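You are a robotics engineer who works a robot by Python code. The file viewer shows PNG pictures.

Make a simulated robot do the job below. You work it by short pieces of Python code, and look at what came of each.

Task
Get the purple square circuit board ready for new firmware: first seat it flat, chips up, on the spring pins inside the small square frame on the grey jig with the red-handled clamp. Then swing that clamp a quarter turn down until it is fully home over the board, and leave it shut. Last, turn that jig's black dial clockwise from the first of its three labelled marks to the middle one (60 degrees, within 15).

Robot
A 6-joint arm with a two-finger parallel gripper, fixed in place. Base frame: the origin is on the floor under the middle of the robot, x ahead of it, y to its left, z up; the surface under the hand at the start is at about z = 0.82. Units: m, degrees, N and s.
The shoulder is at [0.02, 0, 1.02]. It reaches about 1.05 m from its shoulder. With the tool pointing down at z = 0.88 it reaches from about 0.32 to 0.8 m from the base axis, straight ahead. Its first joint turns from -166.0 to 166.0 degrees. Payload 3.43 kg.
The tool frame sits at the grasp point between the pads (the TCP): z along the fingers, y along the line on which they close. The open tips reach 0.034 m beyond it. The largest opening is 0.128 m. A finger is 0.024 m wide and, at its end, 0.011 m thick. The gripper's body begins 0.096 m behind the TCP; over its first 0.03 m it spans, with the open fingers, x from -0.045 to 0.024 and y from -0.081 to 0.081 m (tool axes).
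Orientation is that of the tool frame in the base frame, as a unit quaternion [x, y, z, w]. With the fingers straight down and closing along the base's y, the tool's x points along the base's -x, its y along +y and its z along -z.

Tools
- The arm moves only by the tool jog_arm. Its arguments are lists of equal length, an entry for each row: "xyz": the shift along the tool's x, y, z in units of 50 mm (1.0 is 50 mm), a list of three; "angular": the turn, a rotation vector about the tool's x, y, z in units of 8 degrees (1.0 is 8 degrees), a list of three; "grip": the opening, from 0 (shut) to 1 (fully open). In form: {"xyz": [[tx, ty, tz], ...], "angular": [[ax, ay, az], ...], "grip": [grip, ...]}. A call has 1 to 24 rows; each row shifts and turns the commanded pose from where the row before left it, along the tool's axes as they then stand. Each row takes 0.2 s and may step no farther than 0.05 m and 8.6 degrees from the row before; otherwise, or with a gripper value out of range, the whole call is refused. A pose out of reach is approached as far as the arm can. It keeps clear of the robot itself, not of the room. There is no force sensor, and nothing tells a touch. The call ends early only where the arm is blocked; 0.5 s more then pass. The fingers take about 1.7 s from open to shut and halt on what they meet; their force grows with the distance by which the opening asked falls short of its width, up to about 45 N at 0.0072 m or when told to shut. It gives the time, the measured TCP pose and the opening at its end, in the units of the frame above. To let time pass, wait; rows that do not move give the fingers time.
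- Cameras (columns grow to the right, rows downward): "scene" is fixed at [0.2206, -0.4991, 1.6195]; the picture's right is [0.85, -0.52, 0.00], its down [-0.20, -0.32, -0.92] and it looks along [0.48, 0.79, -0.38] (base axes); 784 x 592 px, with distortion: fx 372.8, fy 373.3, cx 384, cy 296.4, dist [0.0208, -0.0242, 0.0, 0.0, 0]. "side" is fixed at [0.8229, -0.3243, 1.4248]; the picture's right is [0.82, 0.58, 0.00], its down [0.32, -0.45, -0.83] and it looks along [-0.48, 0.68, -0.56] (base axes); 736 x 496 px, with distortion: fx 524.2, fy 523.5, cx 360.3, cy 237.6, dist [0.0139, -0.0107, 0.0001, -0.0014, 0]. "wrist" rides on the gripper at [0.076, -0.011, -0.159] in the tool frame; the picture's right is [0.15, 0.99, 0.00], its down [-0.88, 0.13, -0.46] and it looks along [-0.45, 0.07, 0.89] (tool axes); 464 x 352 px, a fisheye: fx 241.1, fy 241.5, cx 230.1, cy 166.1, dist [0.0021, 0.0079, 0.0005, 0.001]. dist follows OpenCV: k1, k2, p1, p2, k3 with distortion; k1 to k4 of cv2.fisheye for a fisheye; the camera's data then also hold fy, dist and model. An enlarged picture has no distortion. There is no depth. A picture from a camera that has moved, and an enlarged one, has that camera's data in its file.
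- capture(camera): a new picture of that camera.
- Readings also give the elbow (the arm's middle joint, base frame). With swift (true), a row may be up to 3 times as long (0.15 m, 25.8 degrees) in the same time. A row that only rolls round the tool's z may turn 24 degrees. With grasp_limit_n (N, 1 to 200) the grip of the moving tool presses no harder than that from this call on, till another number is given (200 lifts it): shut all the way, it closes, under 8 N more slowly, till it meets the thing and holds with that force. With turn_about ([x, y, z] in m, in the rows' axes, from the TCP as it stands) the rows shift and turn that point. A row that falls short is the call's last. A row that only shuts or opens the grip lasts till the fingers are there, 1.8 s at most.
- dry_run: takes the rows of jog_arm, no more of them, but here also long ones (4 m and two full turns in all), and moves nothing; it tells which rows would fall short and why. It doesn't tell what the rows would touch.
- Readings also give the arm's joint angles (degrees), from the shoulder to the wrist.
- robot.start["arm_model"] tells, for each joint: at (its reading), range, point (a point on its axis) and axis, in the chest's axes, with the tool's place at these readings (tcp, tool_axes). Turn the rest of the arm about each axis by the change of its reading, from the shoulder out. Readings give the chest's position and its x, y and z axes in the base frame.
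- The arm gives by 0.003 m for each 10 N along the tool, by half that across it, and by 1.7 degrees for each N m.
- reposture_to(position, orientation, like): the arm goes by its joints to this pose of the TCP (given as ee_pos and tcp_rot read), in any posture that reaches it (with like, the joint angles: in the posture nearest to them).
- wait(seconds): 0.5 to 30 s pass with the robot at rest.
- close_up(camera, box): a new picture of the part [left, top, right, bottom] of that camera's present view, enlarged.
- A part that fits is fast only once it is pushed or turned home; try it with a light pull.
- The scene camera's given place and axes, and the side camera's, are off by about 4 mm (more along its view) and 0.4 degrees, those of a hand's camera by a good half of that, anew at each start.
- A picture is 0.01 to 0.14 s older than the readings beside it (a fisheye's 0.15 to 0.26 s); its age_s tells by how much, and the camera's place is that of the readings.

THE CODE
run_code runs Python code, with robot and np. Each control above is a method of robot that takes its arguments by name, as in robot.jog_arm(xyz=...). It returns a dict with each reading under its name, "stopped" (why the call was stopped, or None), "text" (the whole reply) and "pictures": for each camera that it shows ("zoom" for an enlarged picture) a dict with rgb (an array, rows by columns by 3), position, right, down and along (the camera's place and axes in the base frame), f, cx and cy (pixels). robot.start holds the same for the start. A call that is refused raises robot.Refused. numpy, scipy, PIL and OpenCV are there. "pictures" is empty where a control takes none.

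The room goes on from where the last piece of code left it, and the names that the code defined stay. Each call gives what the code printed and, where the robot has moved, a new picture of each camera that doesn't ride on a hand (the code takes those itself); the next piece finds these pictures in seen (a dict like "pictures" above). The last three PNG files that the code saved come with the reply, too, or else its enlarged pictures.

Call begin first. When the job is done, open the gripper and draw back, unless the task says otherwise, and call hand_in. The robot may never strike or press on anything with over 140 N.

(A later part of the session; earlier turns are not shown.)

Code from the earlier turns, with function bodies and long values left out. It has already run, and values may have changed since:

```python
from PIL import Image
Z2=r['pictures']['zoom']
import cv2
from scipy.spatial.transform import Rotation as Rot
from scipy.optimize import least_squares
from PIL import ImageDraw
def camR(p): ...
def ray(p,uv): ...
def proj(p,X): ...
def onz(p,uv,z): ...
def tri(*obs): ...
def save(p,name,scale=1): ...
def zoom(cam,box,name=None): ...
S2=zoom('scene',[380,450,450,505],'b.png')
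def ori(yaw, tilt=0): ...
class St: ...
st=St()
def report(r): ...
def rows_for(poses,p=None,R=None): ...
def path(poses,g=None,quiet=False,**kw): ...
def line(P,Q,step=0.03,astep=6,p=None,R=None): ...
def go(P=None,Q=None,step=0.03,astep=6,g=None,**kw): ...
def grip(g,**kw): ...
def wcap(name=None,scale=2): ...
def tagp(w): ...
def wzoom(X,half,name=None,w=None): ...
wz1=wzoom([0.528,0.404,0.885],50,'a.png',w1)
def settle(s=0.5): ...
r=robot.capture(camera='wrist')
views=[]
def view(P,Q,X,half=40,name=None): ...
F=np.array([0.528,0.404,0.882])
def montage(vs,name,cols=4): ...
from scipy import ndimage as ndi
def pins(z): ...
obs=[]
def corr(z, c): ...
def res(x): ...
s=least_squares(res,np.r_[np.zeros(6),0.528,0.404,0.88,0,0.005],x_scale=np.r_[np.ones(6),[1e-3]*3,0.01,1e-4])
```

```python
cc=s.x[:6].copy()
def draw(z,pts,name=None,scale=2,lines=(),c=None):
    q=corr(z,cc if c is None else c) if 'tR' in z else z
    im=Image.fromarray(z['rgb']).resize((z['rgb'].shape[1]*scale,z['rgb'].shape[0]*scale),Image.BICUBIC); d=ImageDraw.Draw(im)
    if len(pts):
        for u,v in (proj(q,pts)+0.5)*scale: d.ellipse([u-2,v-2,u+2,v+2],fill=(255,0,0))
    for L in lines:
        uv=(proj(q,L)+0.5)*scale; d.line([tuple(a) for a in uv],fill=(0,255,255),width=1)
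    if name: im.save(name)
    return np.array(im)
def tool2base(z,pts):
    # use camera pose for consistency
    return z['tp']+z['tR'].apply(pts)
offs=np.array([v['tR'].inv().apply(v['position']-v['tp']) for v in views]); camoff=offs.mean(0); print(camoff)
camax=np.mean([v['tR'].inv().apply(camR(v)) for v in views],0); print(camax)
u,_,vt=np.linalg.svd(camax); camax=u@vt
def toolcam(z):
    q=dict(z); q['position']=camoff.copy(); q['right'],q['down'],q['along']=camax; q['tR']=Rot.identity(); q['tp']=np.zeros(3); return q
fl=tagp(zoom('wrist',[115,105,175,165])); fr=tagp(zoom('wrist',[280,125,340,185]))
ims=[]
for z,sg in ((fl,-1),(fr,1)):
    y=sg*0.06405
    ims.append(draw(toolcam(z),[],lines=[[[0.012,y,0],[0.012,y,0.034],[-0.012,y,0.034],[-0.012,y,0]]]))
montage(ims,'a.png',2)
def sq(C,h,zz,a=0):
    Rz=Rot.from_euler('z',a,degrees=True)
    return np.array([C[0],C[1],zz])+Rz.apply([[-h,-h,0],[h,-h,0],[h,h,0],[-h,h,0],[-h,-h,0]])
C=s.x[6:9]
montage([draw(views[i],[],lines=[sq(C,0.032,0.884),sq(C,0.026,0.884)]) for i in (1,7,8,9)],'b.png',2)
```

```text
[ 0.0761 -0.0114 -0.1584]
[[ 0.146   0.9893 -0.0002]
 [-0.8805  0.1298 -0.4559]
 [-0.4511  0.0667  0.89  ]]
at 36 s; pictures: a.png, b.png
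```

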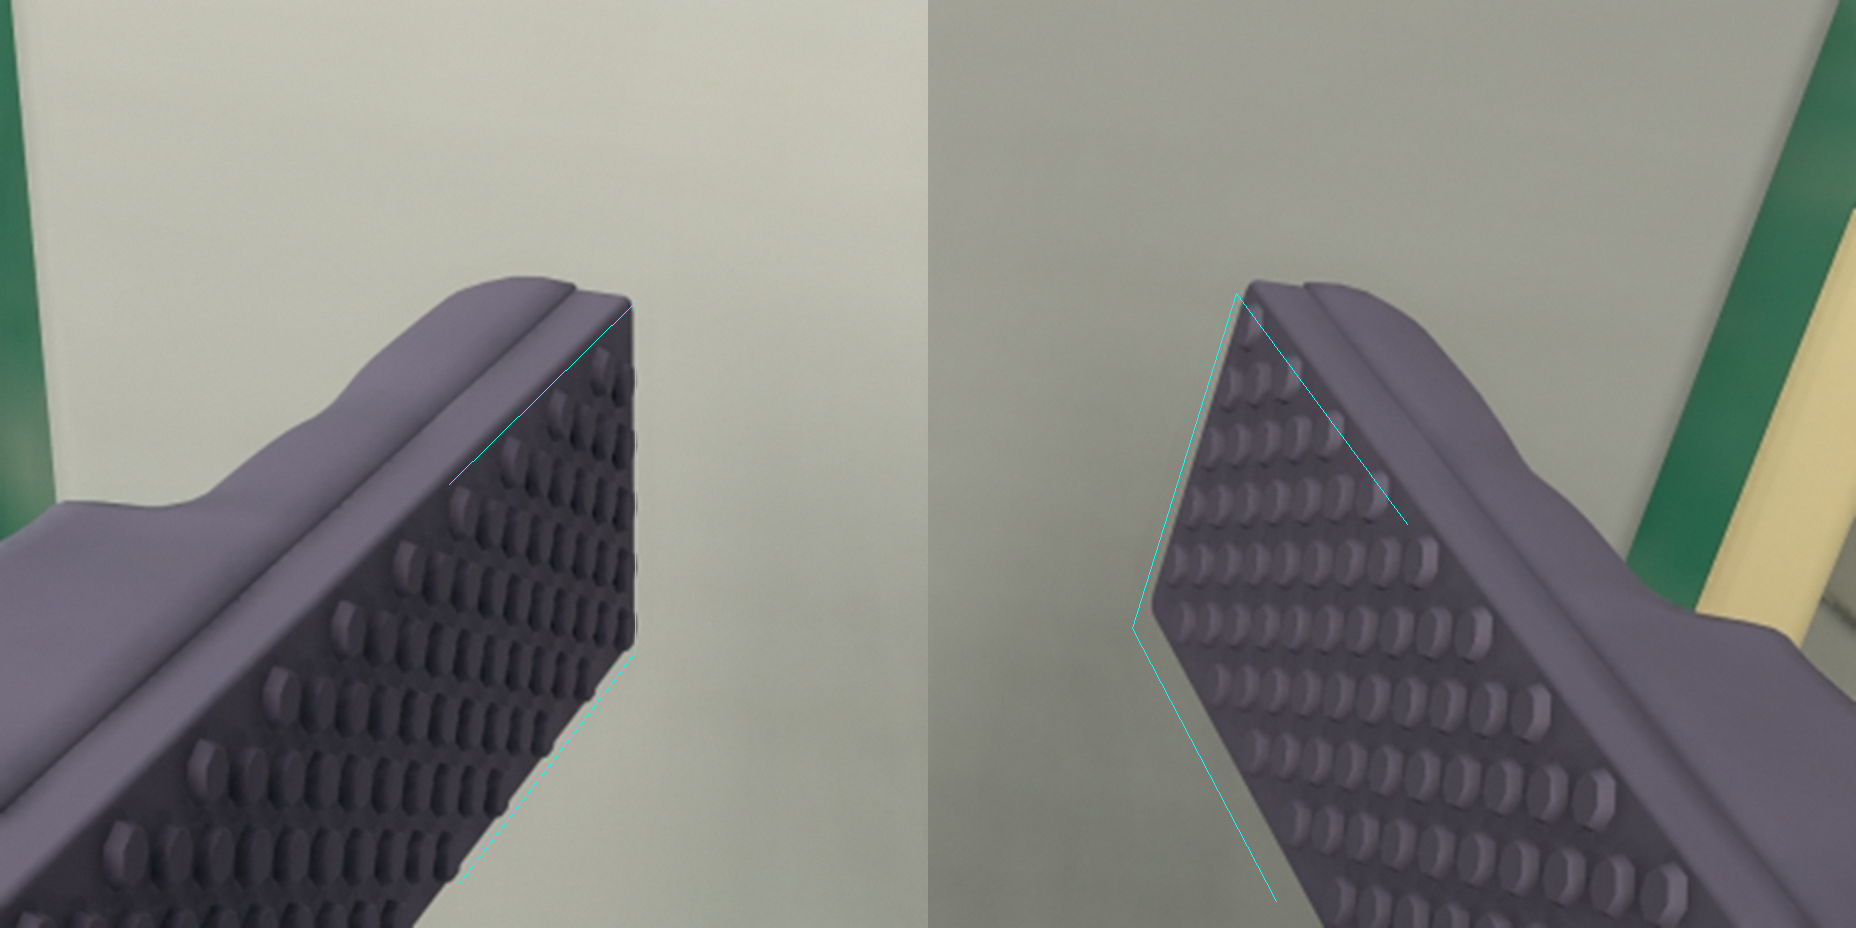

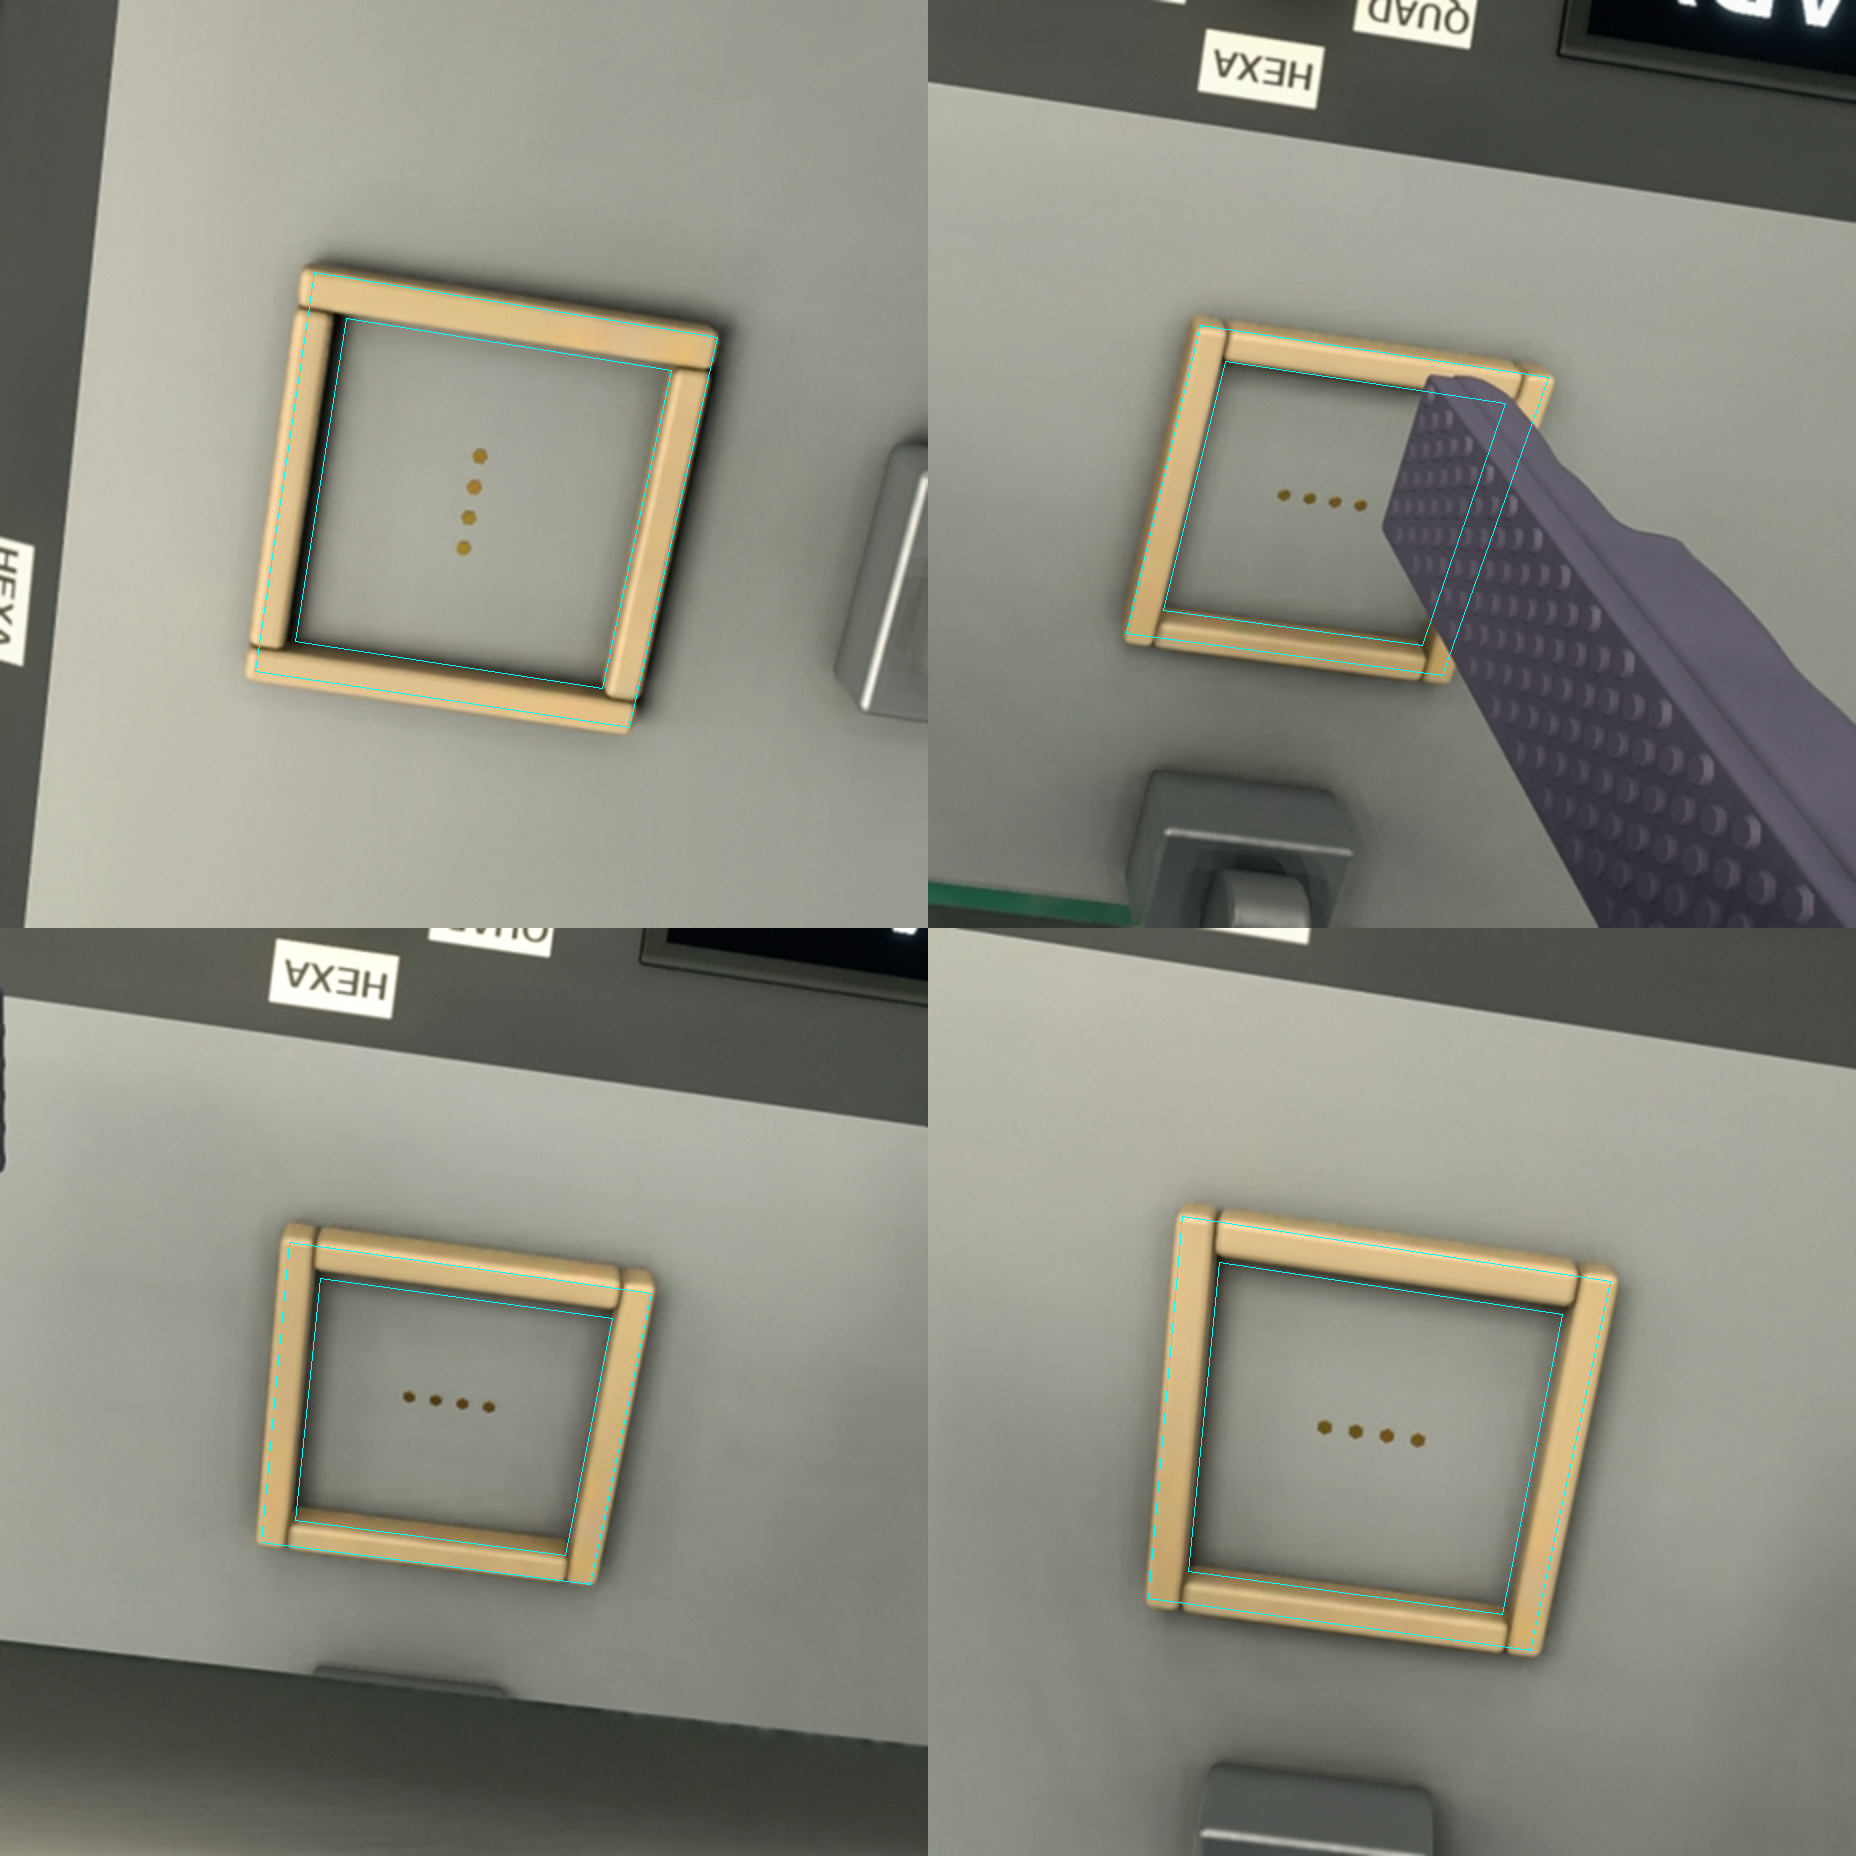

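```python
D=np.array([0.557,0.304,0.872])
dv=[]
for P,Q in [([0.557,0.32,0.98],ori(90)),([0.557,0.24,0.98],ori(90)),([0.50,0.30,0.99],ori(0)),([0.60,0.30,0.99],ori(170))]:
    if P[0]==0.5: go([0.53,0.26,1.0],ori(45),quiet=True)
    dv.append(view(P,Q,D,half=55))
montage([cv2.resize(v['rgb'],None,fx=2,fy=2,interpolation=cv2.INTER_CUBIC) for v in dv],'a.png',2)
sc=robot.start['pictures']['scene']
for uv in [(236,228),(222,210),(245,395),(317,566)]:
    o,d=ray(sc,uv); print(uv,[o+d*(x-o[0])/d[0] for x in (0.36,0.38,0.40)], onz(sc,uv,0.82))
zoom('scene',[170,150,370,400],'b.png');
```

```text
cmd [0.557 0.32  0.98 ] err [-1.  -1.6  3.7] [-0.   -0.    0.16] cam off meas [ 0.0746 -0.0111 -0.1578] cmd [ 0.0762 -0.0103 -0.1615]
cmd [0.557 0.24  0.98 ] err [-1.9 -1.2  3.1] [-0.   -0.    0.16] cam off meas [ 0.0737 -0.0124 -0.1573] cmd [ 0.0749 -0.0107 -0.1604]
cmd [0.5  0.3  0.99] err [ 0.1 -0.7  2.3] [ 0.23 -0.11  0.11] cam off meas [ 0.0765 -0.0123 -0.1593] cmd [ 0.0767 -0.0138 -0.1614]
cmd [0.6  0.3  0.99] err [ 0.3 -0.9  3.1] [-0.24 -0.09 -0.1 ] cam off meas [ 0.076  -0.0122 -0.1589] cmd [ 0.0761 -0.0118 -0.1621]
(236, 228) [array([0.36  , 0.3255, 1.4545]), array([0.38  , 0.4438, 1.4308]), array([0.4   , 0.5621, 1.4071])] [0.896  3.4965 0.82  ]
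(222, 210) [array([0.36  , 0.4747, 1.4705]), array([0.38  , 0.6144, 1.4491]), array([0.4   , 0.7541, 1.4277])] [0.9686 4.7261 0.82  ]
(245, 395) [array([0.36  , 0.6291, 0.8359]), array([0.38  , 0.791 , 0.7235]), array([0.4   , 0.9528, 0.6111])] [0.3628 0.652  0.82  ]
(317, 566) [array([ 0.36  , -0.0109,  0.834 ]), array([0.38  , 0.0591, 0.7213]), array([0.4   , 0.1292, 0.6086])] [ 0.3625 -0.0022  0.82  ]
at 52 s; pictures: scene, side, a.png, b.png
```

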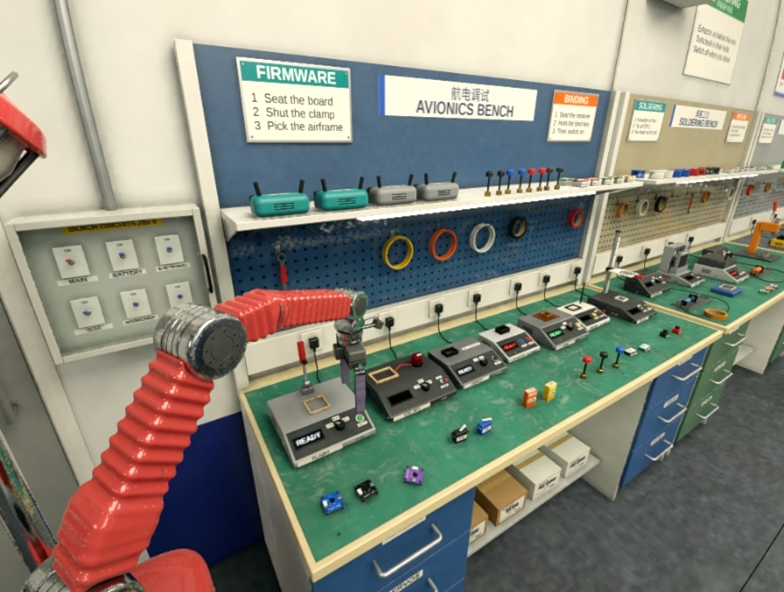

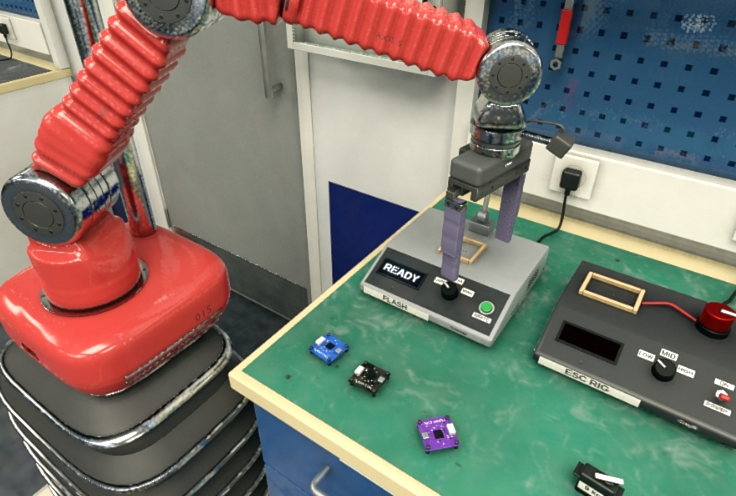

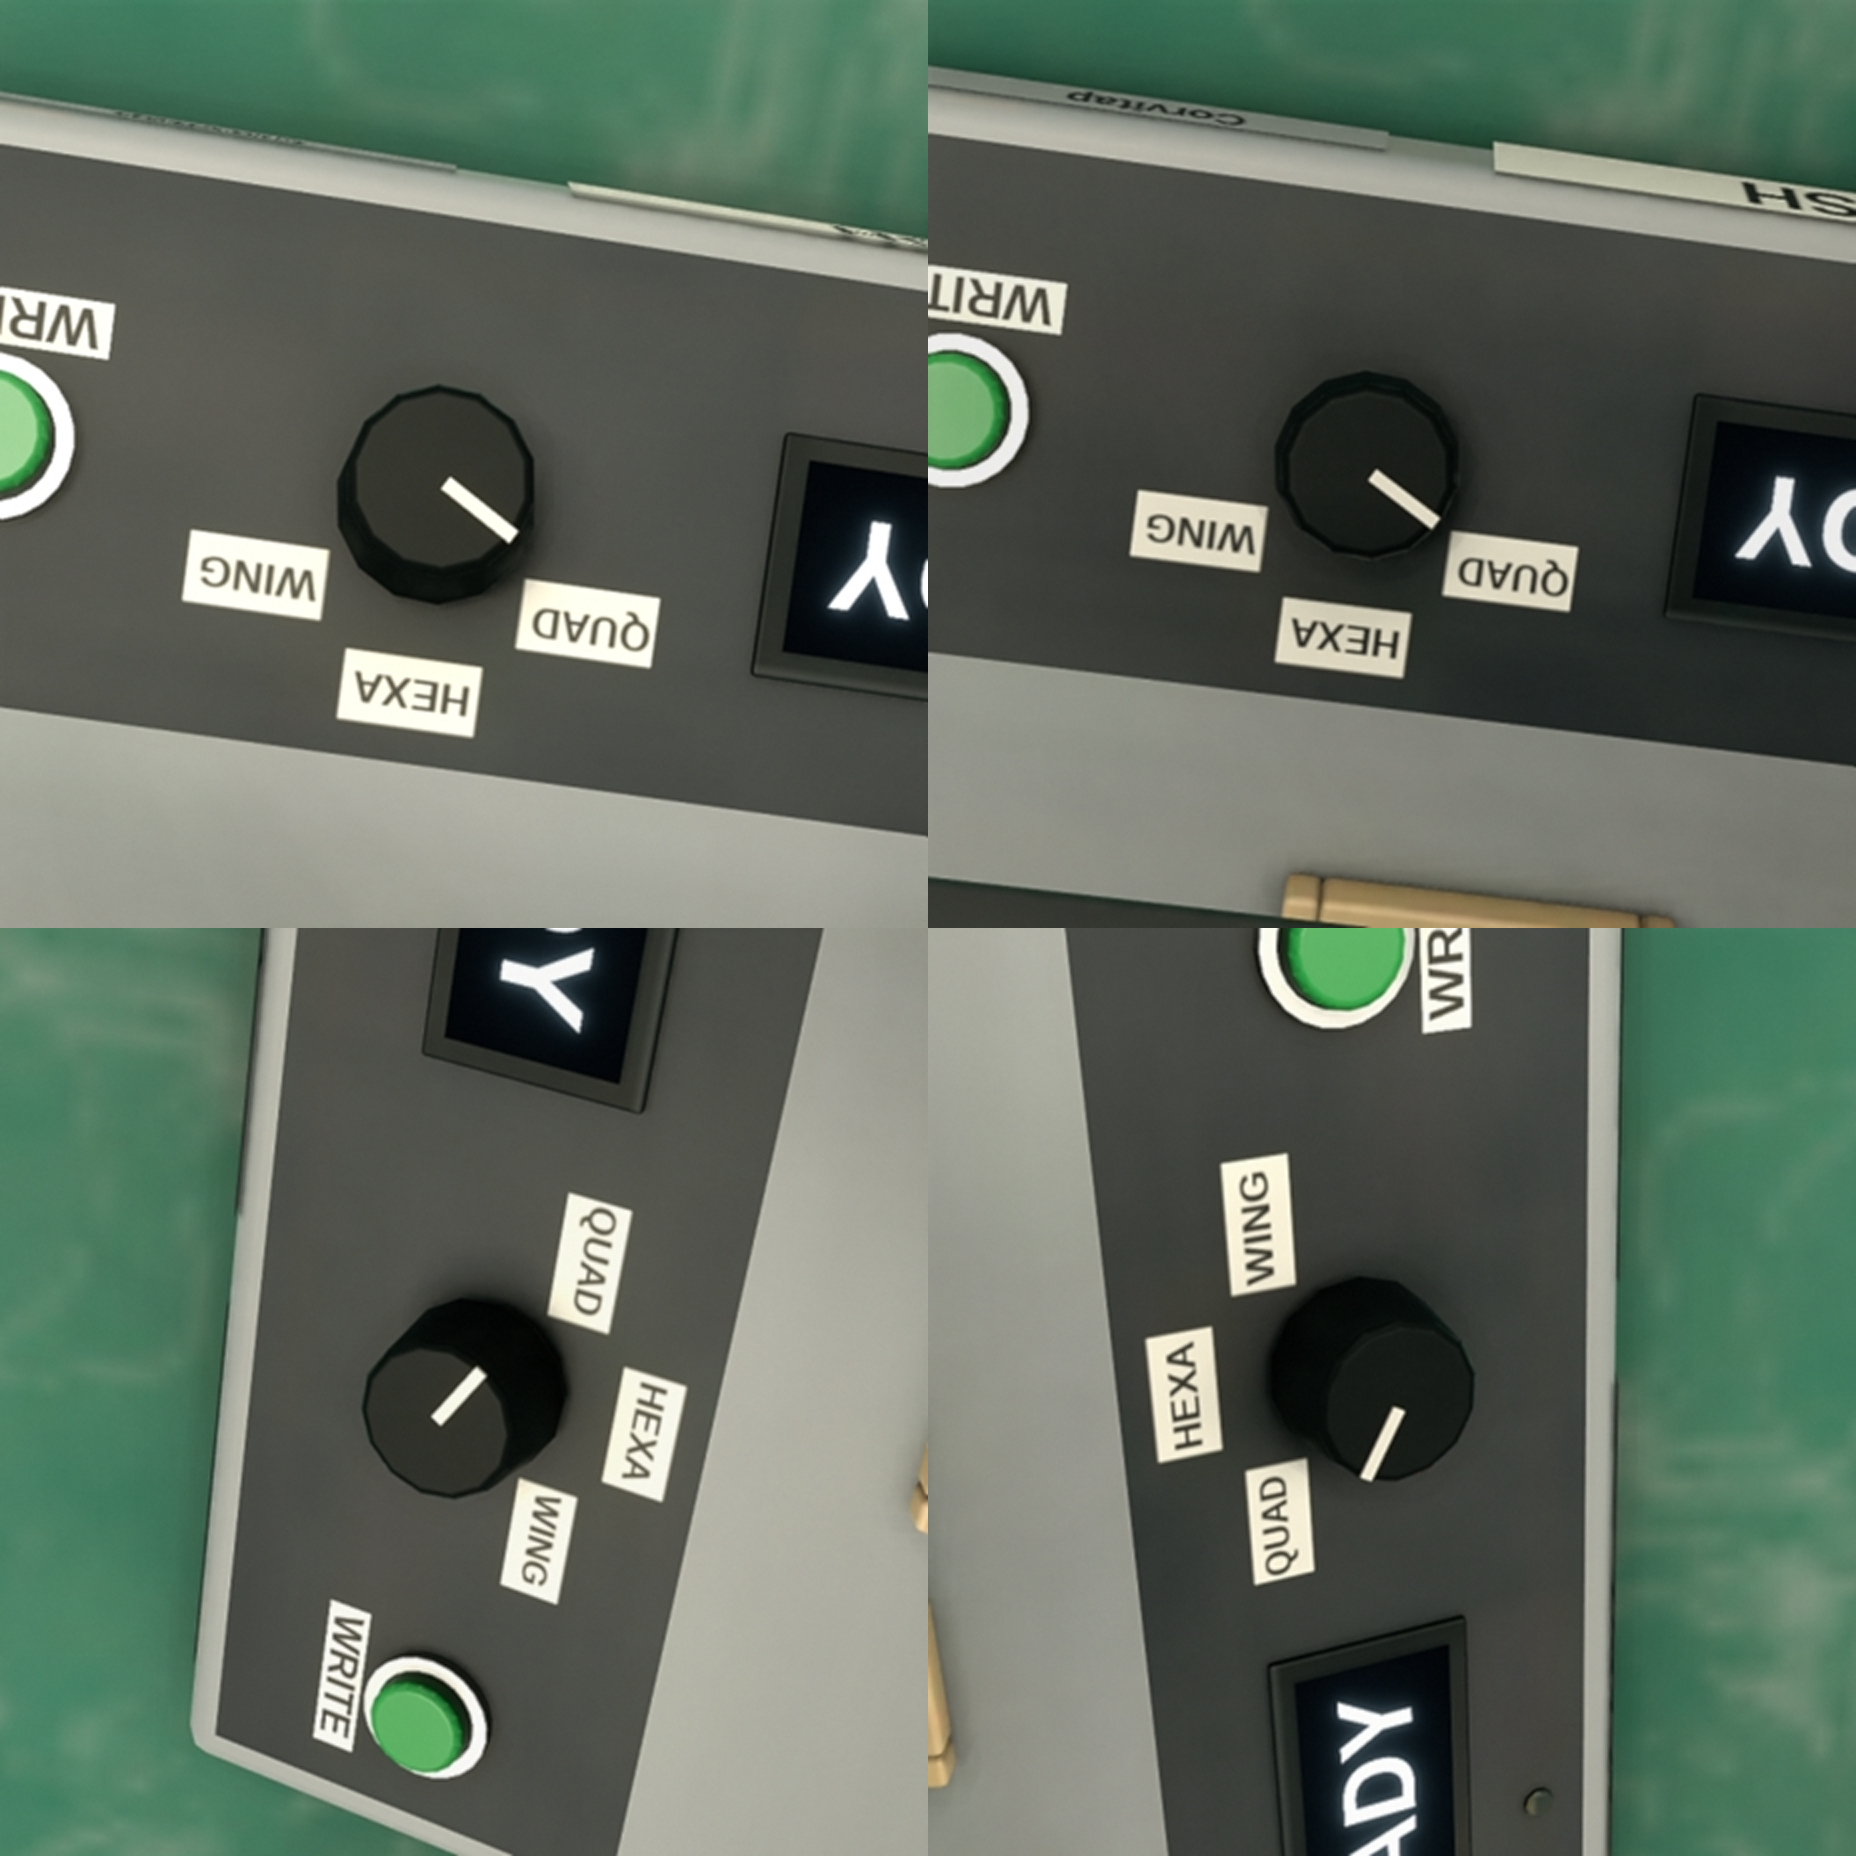

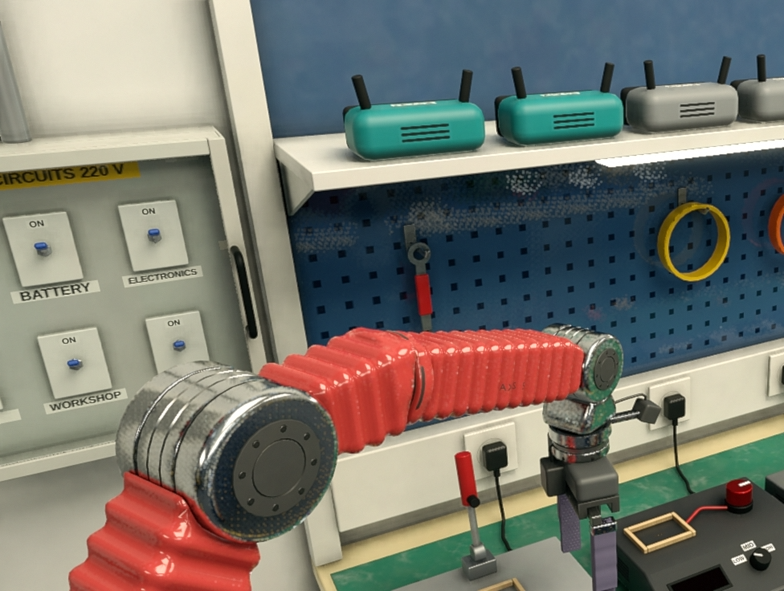

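```python
def m2(uv,i,cols=2,sc=2,sz=464): return ((uv[0]-(i%cols)*sz*sc+0.5)/sc-0.5,(uv[1]-(i//cols)*sz*sc+0.5)/sc-0.5)
def trim(vs,uvs,**k): return tri(*[(corr(v,cc),m2(uv,i,**k)) for i,(v,uv) in enumerate(zip(vs,uvs)) if uv is not None])
feat={'pin':[(446,483),(1372,474),(436,1421),(1400,1409)],'pout':[(514,537),(1437,524),(482,1371),(1366,1478)],
'h1':[(346,649),(1283,598),(602,1481),(1212,1327)],'h2':[(482,668),(1411,613),(624,1368),(1222,1450)],'h3':[(473,737),(1403,677),(687,1386),(1159,1462)],'h4':[(337,718),(1275,662),(662,1501),(1146,1339)],
'w1':[(115,305),(1067,284),(331,1600),(1471,1027)],'w2':[(108,359),(1061,334),(371,1614),(1423,1033)],
'q':[(660,598),(1578,547),(569,1193),(1314,1571)]}
FP={}
for k,u in feat.items():
    FP[k],e=trim(dv,u); print(k,FP[k],e*1e3)
Pp=np.array([FP[k] for k in feat if k[0]!='p']); n=np.linalg.svd(Pp-Pp.mean(0))[2][2]; n*=np.sign(n[2]); print(n,np.degrees(np.arctan2(-n[1],n[2])), (FP['pin']-Pp.mean(0))@n)
B=np.array([0.659,0.083,0.832])
bv=[]
go([0.63,0.18,1.0],ori(135),quiet=True)
for P,Q in [([0.659,0.083,0.96],ori(135)),([0.62,0.044,0.95],ori(45)),([0.66,0.083,0.93],ori(45)),([0.64,0.10,0.95],ori(-45))]:
    bv.append(view(P,Q,B,half=42))
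montage([cv2.resize(v['rgb'],None,fx=2,fy=2,interpolation=cv2.INTER_CUBIC) for v in bv],'a.png',2)
```

```text
pin [0.5584 0.3014 0.8787] [0.0224 0.5197 0.1157 0.5881]
pout [0.5478 0.3069 0.8809] [0.1675 0.7412 0.1499 0.6907]
h1 [0.5692 0.3299 0.8704] [0.1484 0.6135 0.1111 0.5434]
h2 [0.5487 0.3296 0.8706] [0.1688 0.4629 0.074  0.3433]
h3 [0.5485 0.3393 0.8744] [0.1959 0.5622 0.1288 0.4684]
h4 [0.5691 0.3394 0.8745] [0.2195 0.6245 0.0754 0.4734]
w1 [0.6095 0.2892 0.8523] [0.1397 0.7511 0.0493 0.684 ]
w2 [0.6095 0.2965 0.8553] [0.203  0.786  0.0694 0.6614]
q [0.5235 0.3167 0.8648] [0.24   0.4794 0.1407 0.3613]
[ 0.0059 -0.4018  0.9157] 23.69418744371295 0.019064753894668652
cmd [0.659 0.083 0.96 ] err [-1.3 -0.6  2.9] [ 0.3   0.12 -0.03] cam off meas [ 0.0773 -0.0126 -0.1567] cmd [ 0.0776 -0.0109 -0.1592]
cmd [0.62  0.044 0.95 ] err [ 0.  -0.9  3.6] [0.   0.   0.03] cam off meas [ 0.0772 -0.0105 -0.1583] cmd [ 0.0778 -0.0112 -0.1619]
cmd [0.66  0.083 0.93 ] err [-0.2  0.   2.5] [-0.11 -0.04  0.03] cam off meas [ 0.0771 -0.0107 -0.1583] cmd [ 0.0771 -0.0103 -0.1609]
cmd [0.64 0.1  0.95] err [ 0.  -1.7  3.1] [-0.11  0.04  0.23] cam off meas [ 0.0788 -0.0114 -0.1574] cmd [ 0.0777 -0.0127 -0.1605]
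at 65 s; pictures: scene, side, a.png
```

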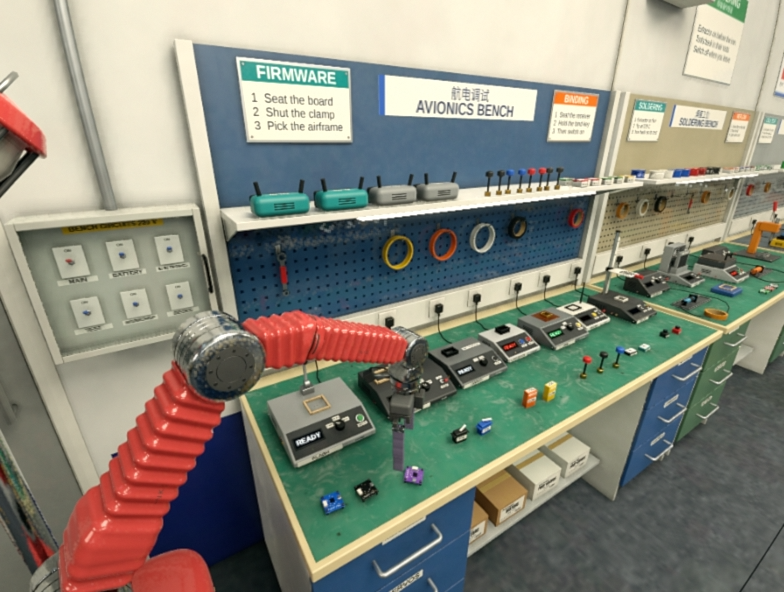

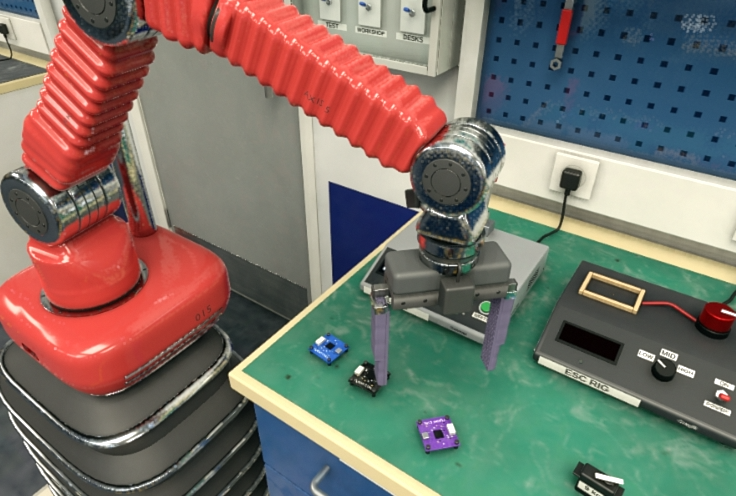

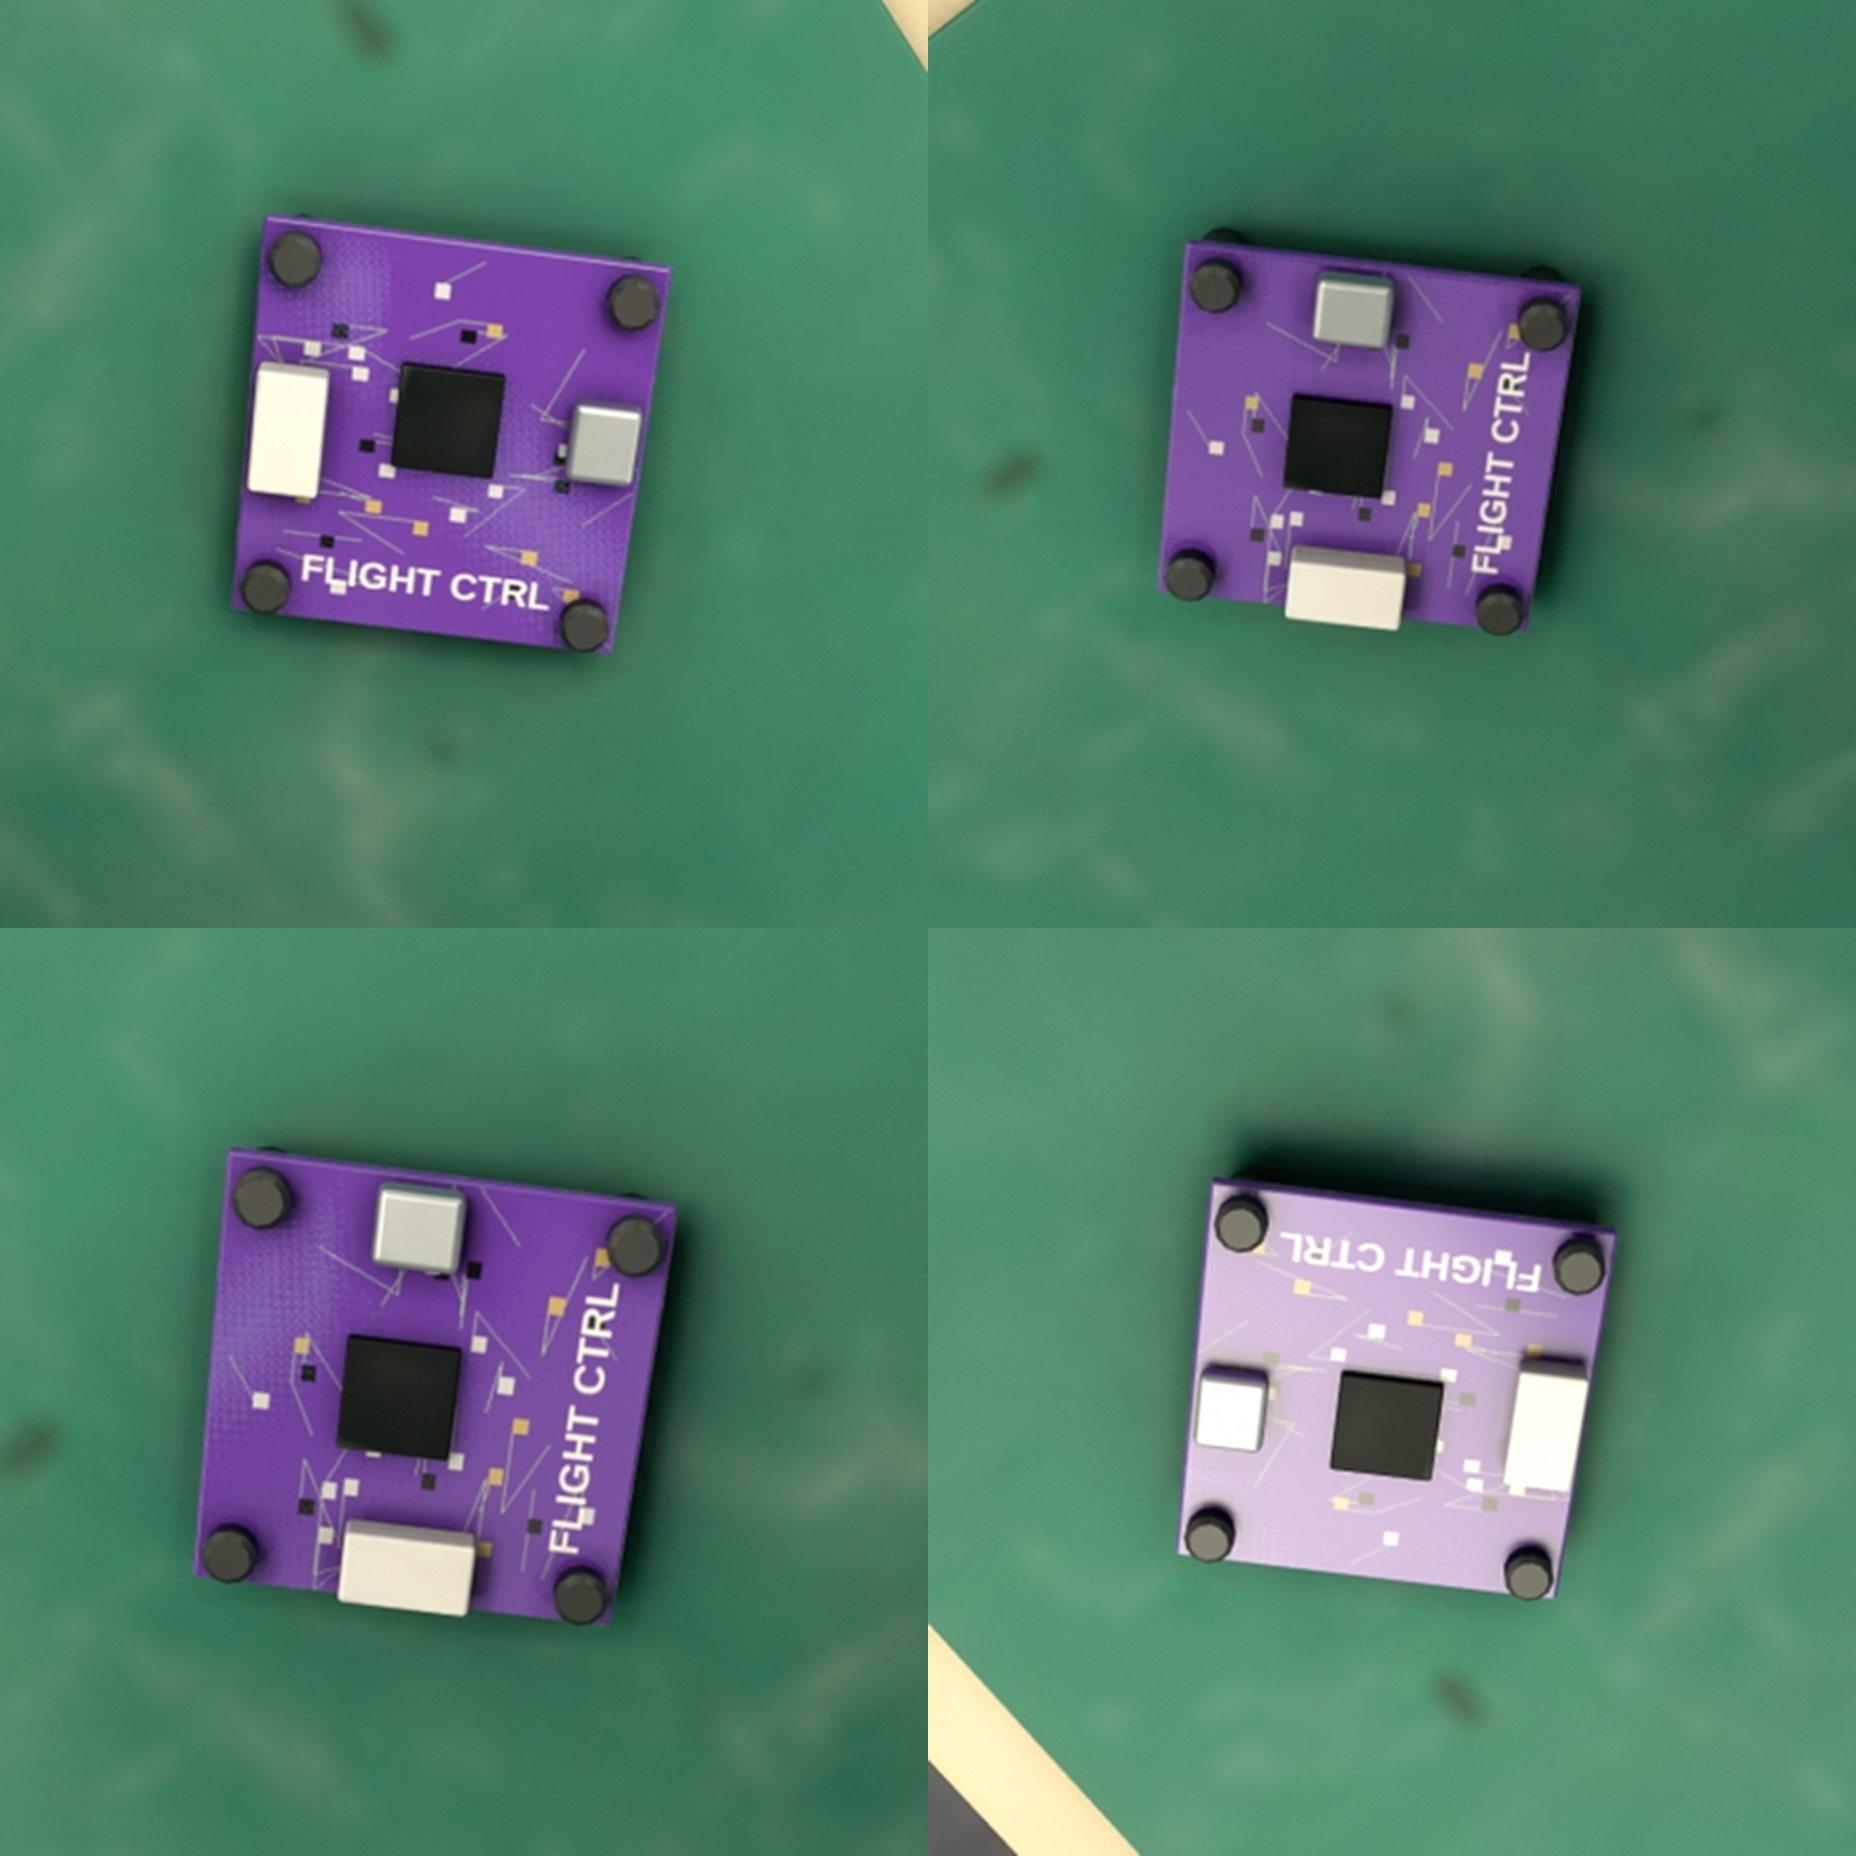

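```python
bf={'cA':[(612,654),(1580,289),(677,1209),(1214,1185)],'cB':[(232,608),(1527,631),(611,1623),(1615,1234)],'cC':[(266,218),(1158,589),(194,1573),(1555,1598)],'cD':[(670,269),(1187,243),(230,1152),(1179,1553)],
'sA':[(584,626),(1542,327),(634,1247),(1240,1225)],'sB':[(265,587),(1500,612),(580,1598),(1579,1270)],'sC':[(295,260),(1189,578),(230,1556),(1529,1577)],'sD':[(633,303),(1215,287),(261,1199),(1209,1539)],
'w':[(443,291),(1216,447),(261,1400),(1391,1538)],'o':[(529,558),(1475,371),(556,1306),(1302,1287)],'o2':[(420,528),(1445,469),(520,1426),(1415,1318)],
'chip':[(448,421),(1338,446),(399,1398),(1387,1426)],'spot':[(368,30),(1012,474),(28,1447),(1460,1698)]}
BP={}
for k,u in bf.items():
    BP[k],e=trim(bv,u); print(k,BP[k],e*1e3)
cs=np.array([BP['c'+k] for k in 'ABCD']); print(cs.mean(0))
for i in range(4):
    d=cs[(i+1)%4]-cs[i]; print(np.linalg.norm(d),np.degrees(np.arctan2(d[1],d[0])))
# heights from the fixed zooms: board top corner vs. foot bottom
for nm,p,top,bot,key in [('side',Z2,(302,312),(298,348),'sD'),('scene',S2,(449,336),(448,378),'sD'),('side',Z2,(460,285),(456,319),'sC')]:
    X=onz(p,top,BP[key][2]); o,d=ray(p,bot); t=((X-o)[:2]@d[:2])/(d[:2]@d[:2]); print(nm,X,o+t*d)
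```

```text
cA [0.6282 0.0817 0.8239] [0.5288 0.6763 0.6602 0.8092]
cB [0.66   0.1153 0.8238] [0.5612 0.4998 0.6835 0.5793]
cC [0.6937 0.0835 0.8236] [0.237  0.3964 0.3501 0.424 ]
cD [0.6619 0.05   0.8233] [0.3508 0.4626 0.4796 0.4986]
sA [0.6337 0.0819 0.8263] [0.5258 0.3634 0.4782 0.3154]
sB [0.6603 0.1099 0.8265] [0.5813 0.5572 0.6251 0.4843]
sC [0.6883 0.0833 0.8267] [0.4672 0.4376 0.5481 0.4096]
sD [0.6617 0.0553 0.8265] [0.4174 0.4994 0.4521 0.4811]
w [0.6753 0.0722 0.8241] [0.3883 0.3993 0.4614 0.3726]
o [0.644  0.0826 0.8242] [0.4392 0.389  0.4698 0.3719]
o2 [0.6547 0.0909 0.8242] [0.4384 0.4167 0.4739 0.3925]
chip [0.6632 0.0806 0.8249] [0.4626 0.4906 0.5098 0.4599]
spot [0.7022 0.0631 0.8138] [0.3082 0.3321 0.2411 0.3419]
[0.661  0.0826 0.8236]
0.046259332576177196 46.633048676063424
0.04637872573976264 -43.41879643379113
0.04614762741999051 -133.50059626378143
0.04627460363895407 136.72073308046544
side [0.6566 0.0623 0.8265] [0.6567 0.0623 0.8127]
scene [0.6624 0.0506 0.8265] [0.6626 0.0504 0.8131]
side [0.6833 0.0896 0.8267] [0.6837 0.0897 0.8139]
at 65 s; pictures: none, as the robot has not moved
```

```python
def est():
    w=wcap(); Rc=Rot.from_matrix(camR(w).T@camax)
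    pc=w['position']-Rc.apply(camoff)
    return 0.6*pc+0.4*w['tp'],Rc,w
def show_est():
    p,R,w=est(); print('est',p,'vs cmd mm',np.round((p-st.p)*1e3,1),'rot',np.round(np.degrees((R*st.R.inv()).as_rotvec()),2)); return p,R,w
Bc=cs.mean(0)
go([Bc[0],Bc[1],0.91],ori(-43.4),g=0.54)
go([Bc[0],Bc[1],0.824+0.034+0.008-0.003],step=0.012); settle(0.6)
p,R,w=show_est()
z=wzoom(Bc,60,None,w)
def tips(p,R,gap):
    return [p+R.apply([[0.012,y,0.0],[0.012,y,0.034],[-0.012,y,0.034],[-0.012,y,0.0]]) for y in (-gap/2,gap/2)]
draw(z,cs,'a.png',lines=tips(p,R,st.last['finger_gap']))
zs=zoom('side',[380,370,500,470],'b.png'); zc=zoom('scene',[375,440,455,500],'c.png')
```

```text
t 66.1 pos [0.6596 0.0815 0.9126] err mm [-1.4 -1.1  2.6] rot err [ 0.21 -0.08 -0.18] gap 0.0692 q [-7.2, 36.6, 0.0, 81.0, 0.3, 62.3, 50.6] stopped None
t 67.3 pos [0.6598 0.0839 0.8654] err mm [-1.2  1.3  2.4] rot err [ 0.21 -0.08 -0.18] gap 0.0692 q [-7.3, 39.7, 0.0, 83.0, 0.3, 57.2, 50.7] stopped None
t 67.9 pos [0.6597 0.0839 0.8658] err mm [-1.3  1.3  2.8] rot err [ 0.17 -0.19 -0.18] gap 0.0692 q [-7.3, 39.7, 0.0, 83.0, 0.3, 57.2, 50.7] stopped None
est [0.6592 0.0842 0.8656] vs cmd mm [-1.8  1.6  2.6] rot [ 0.18  0.01 -0.14]
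at 68 s; pictures: scene, side, a.png, b.png, c.png
```

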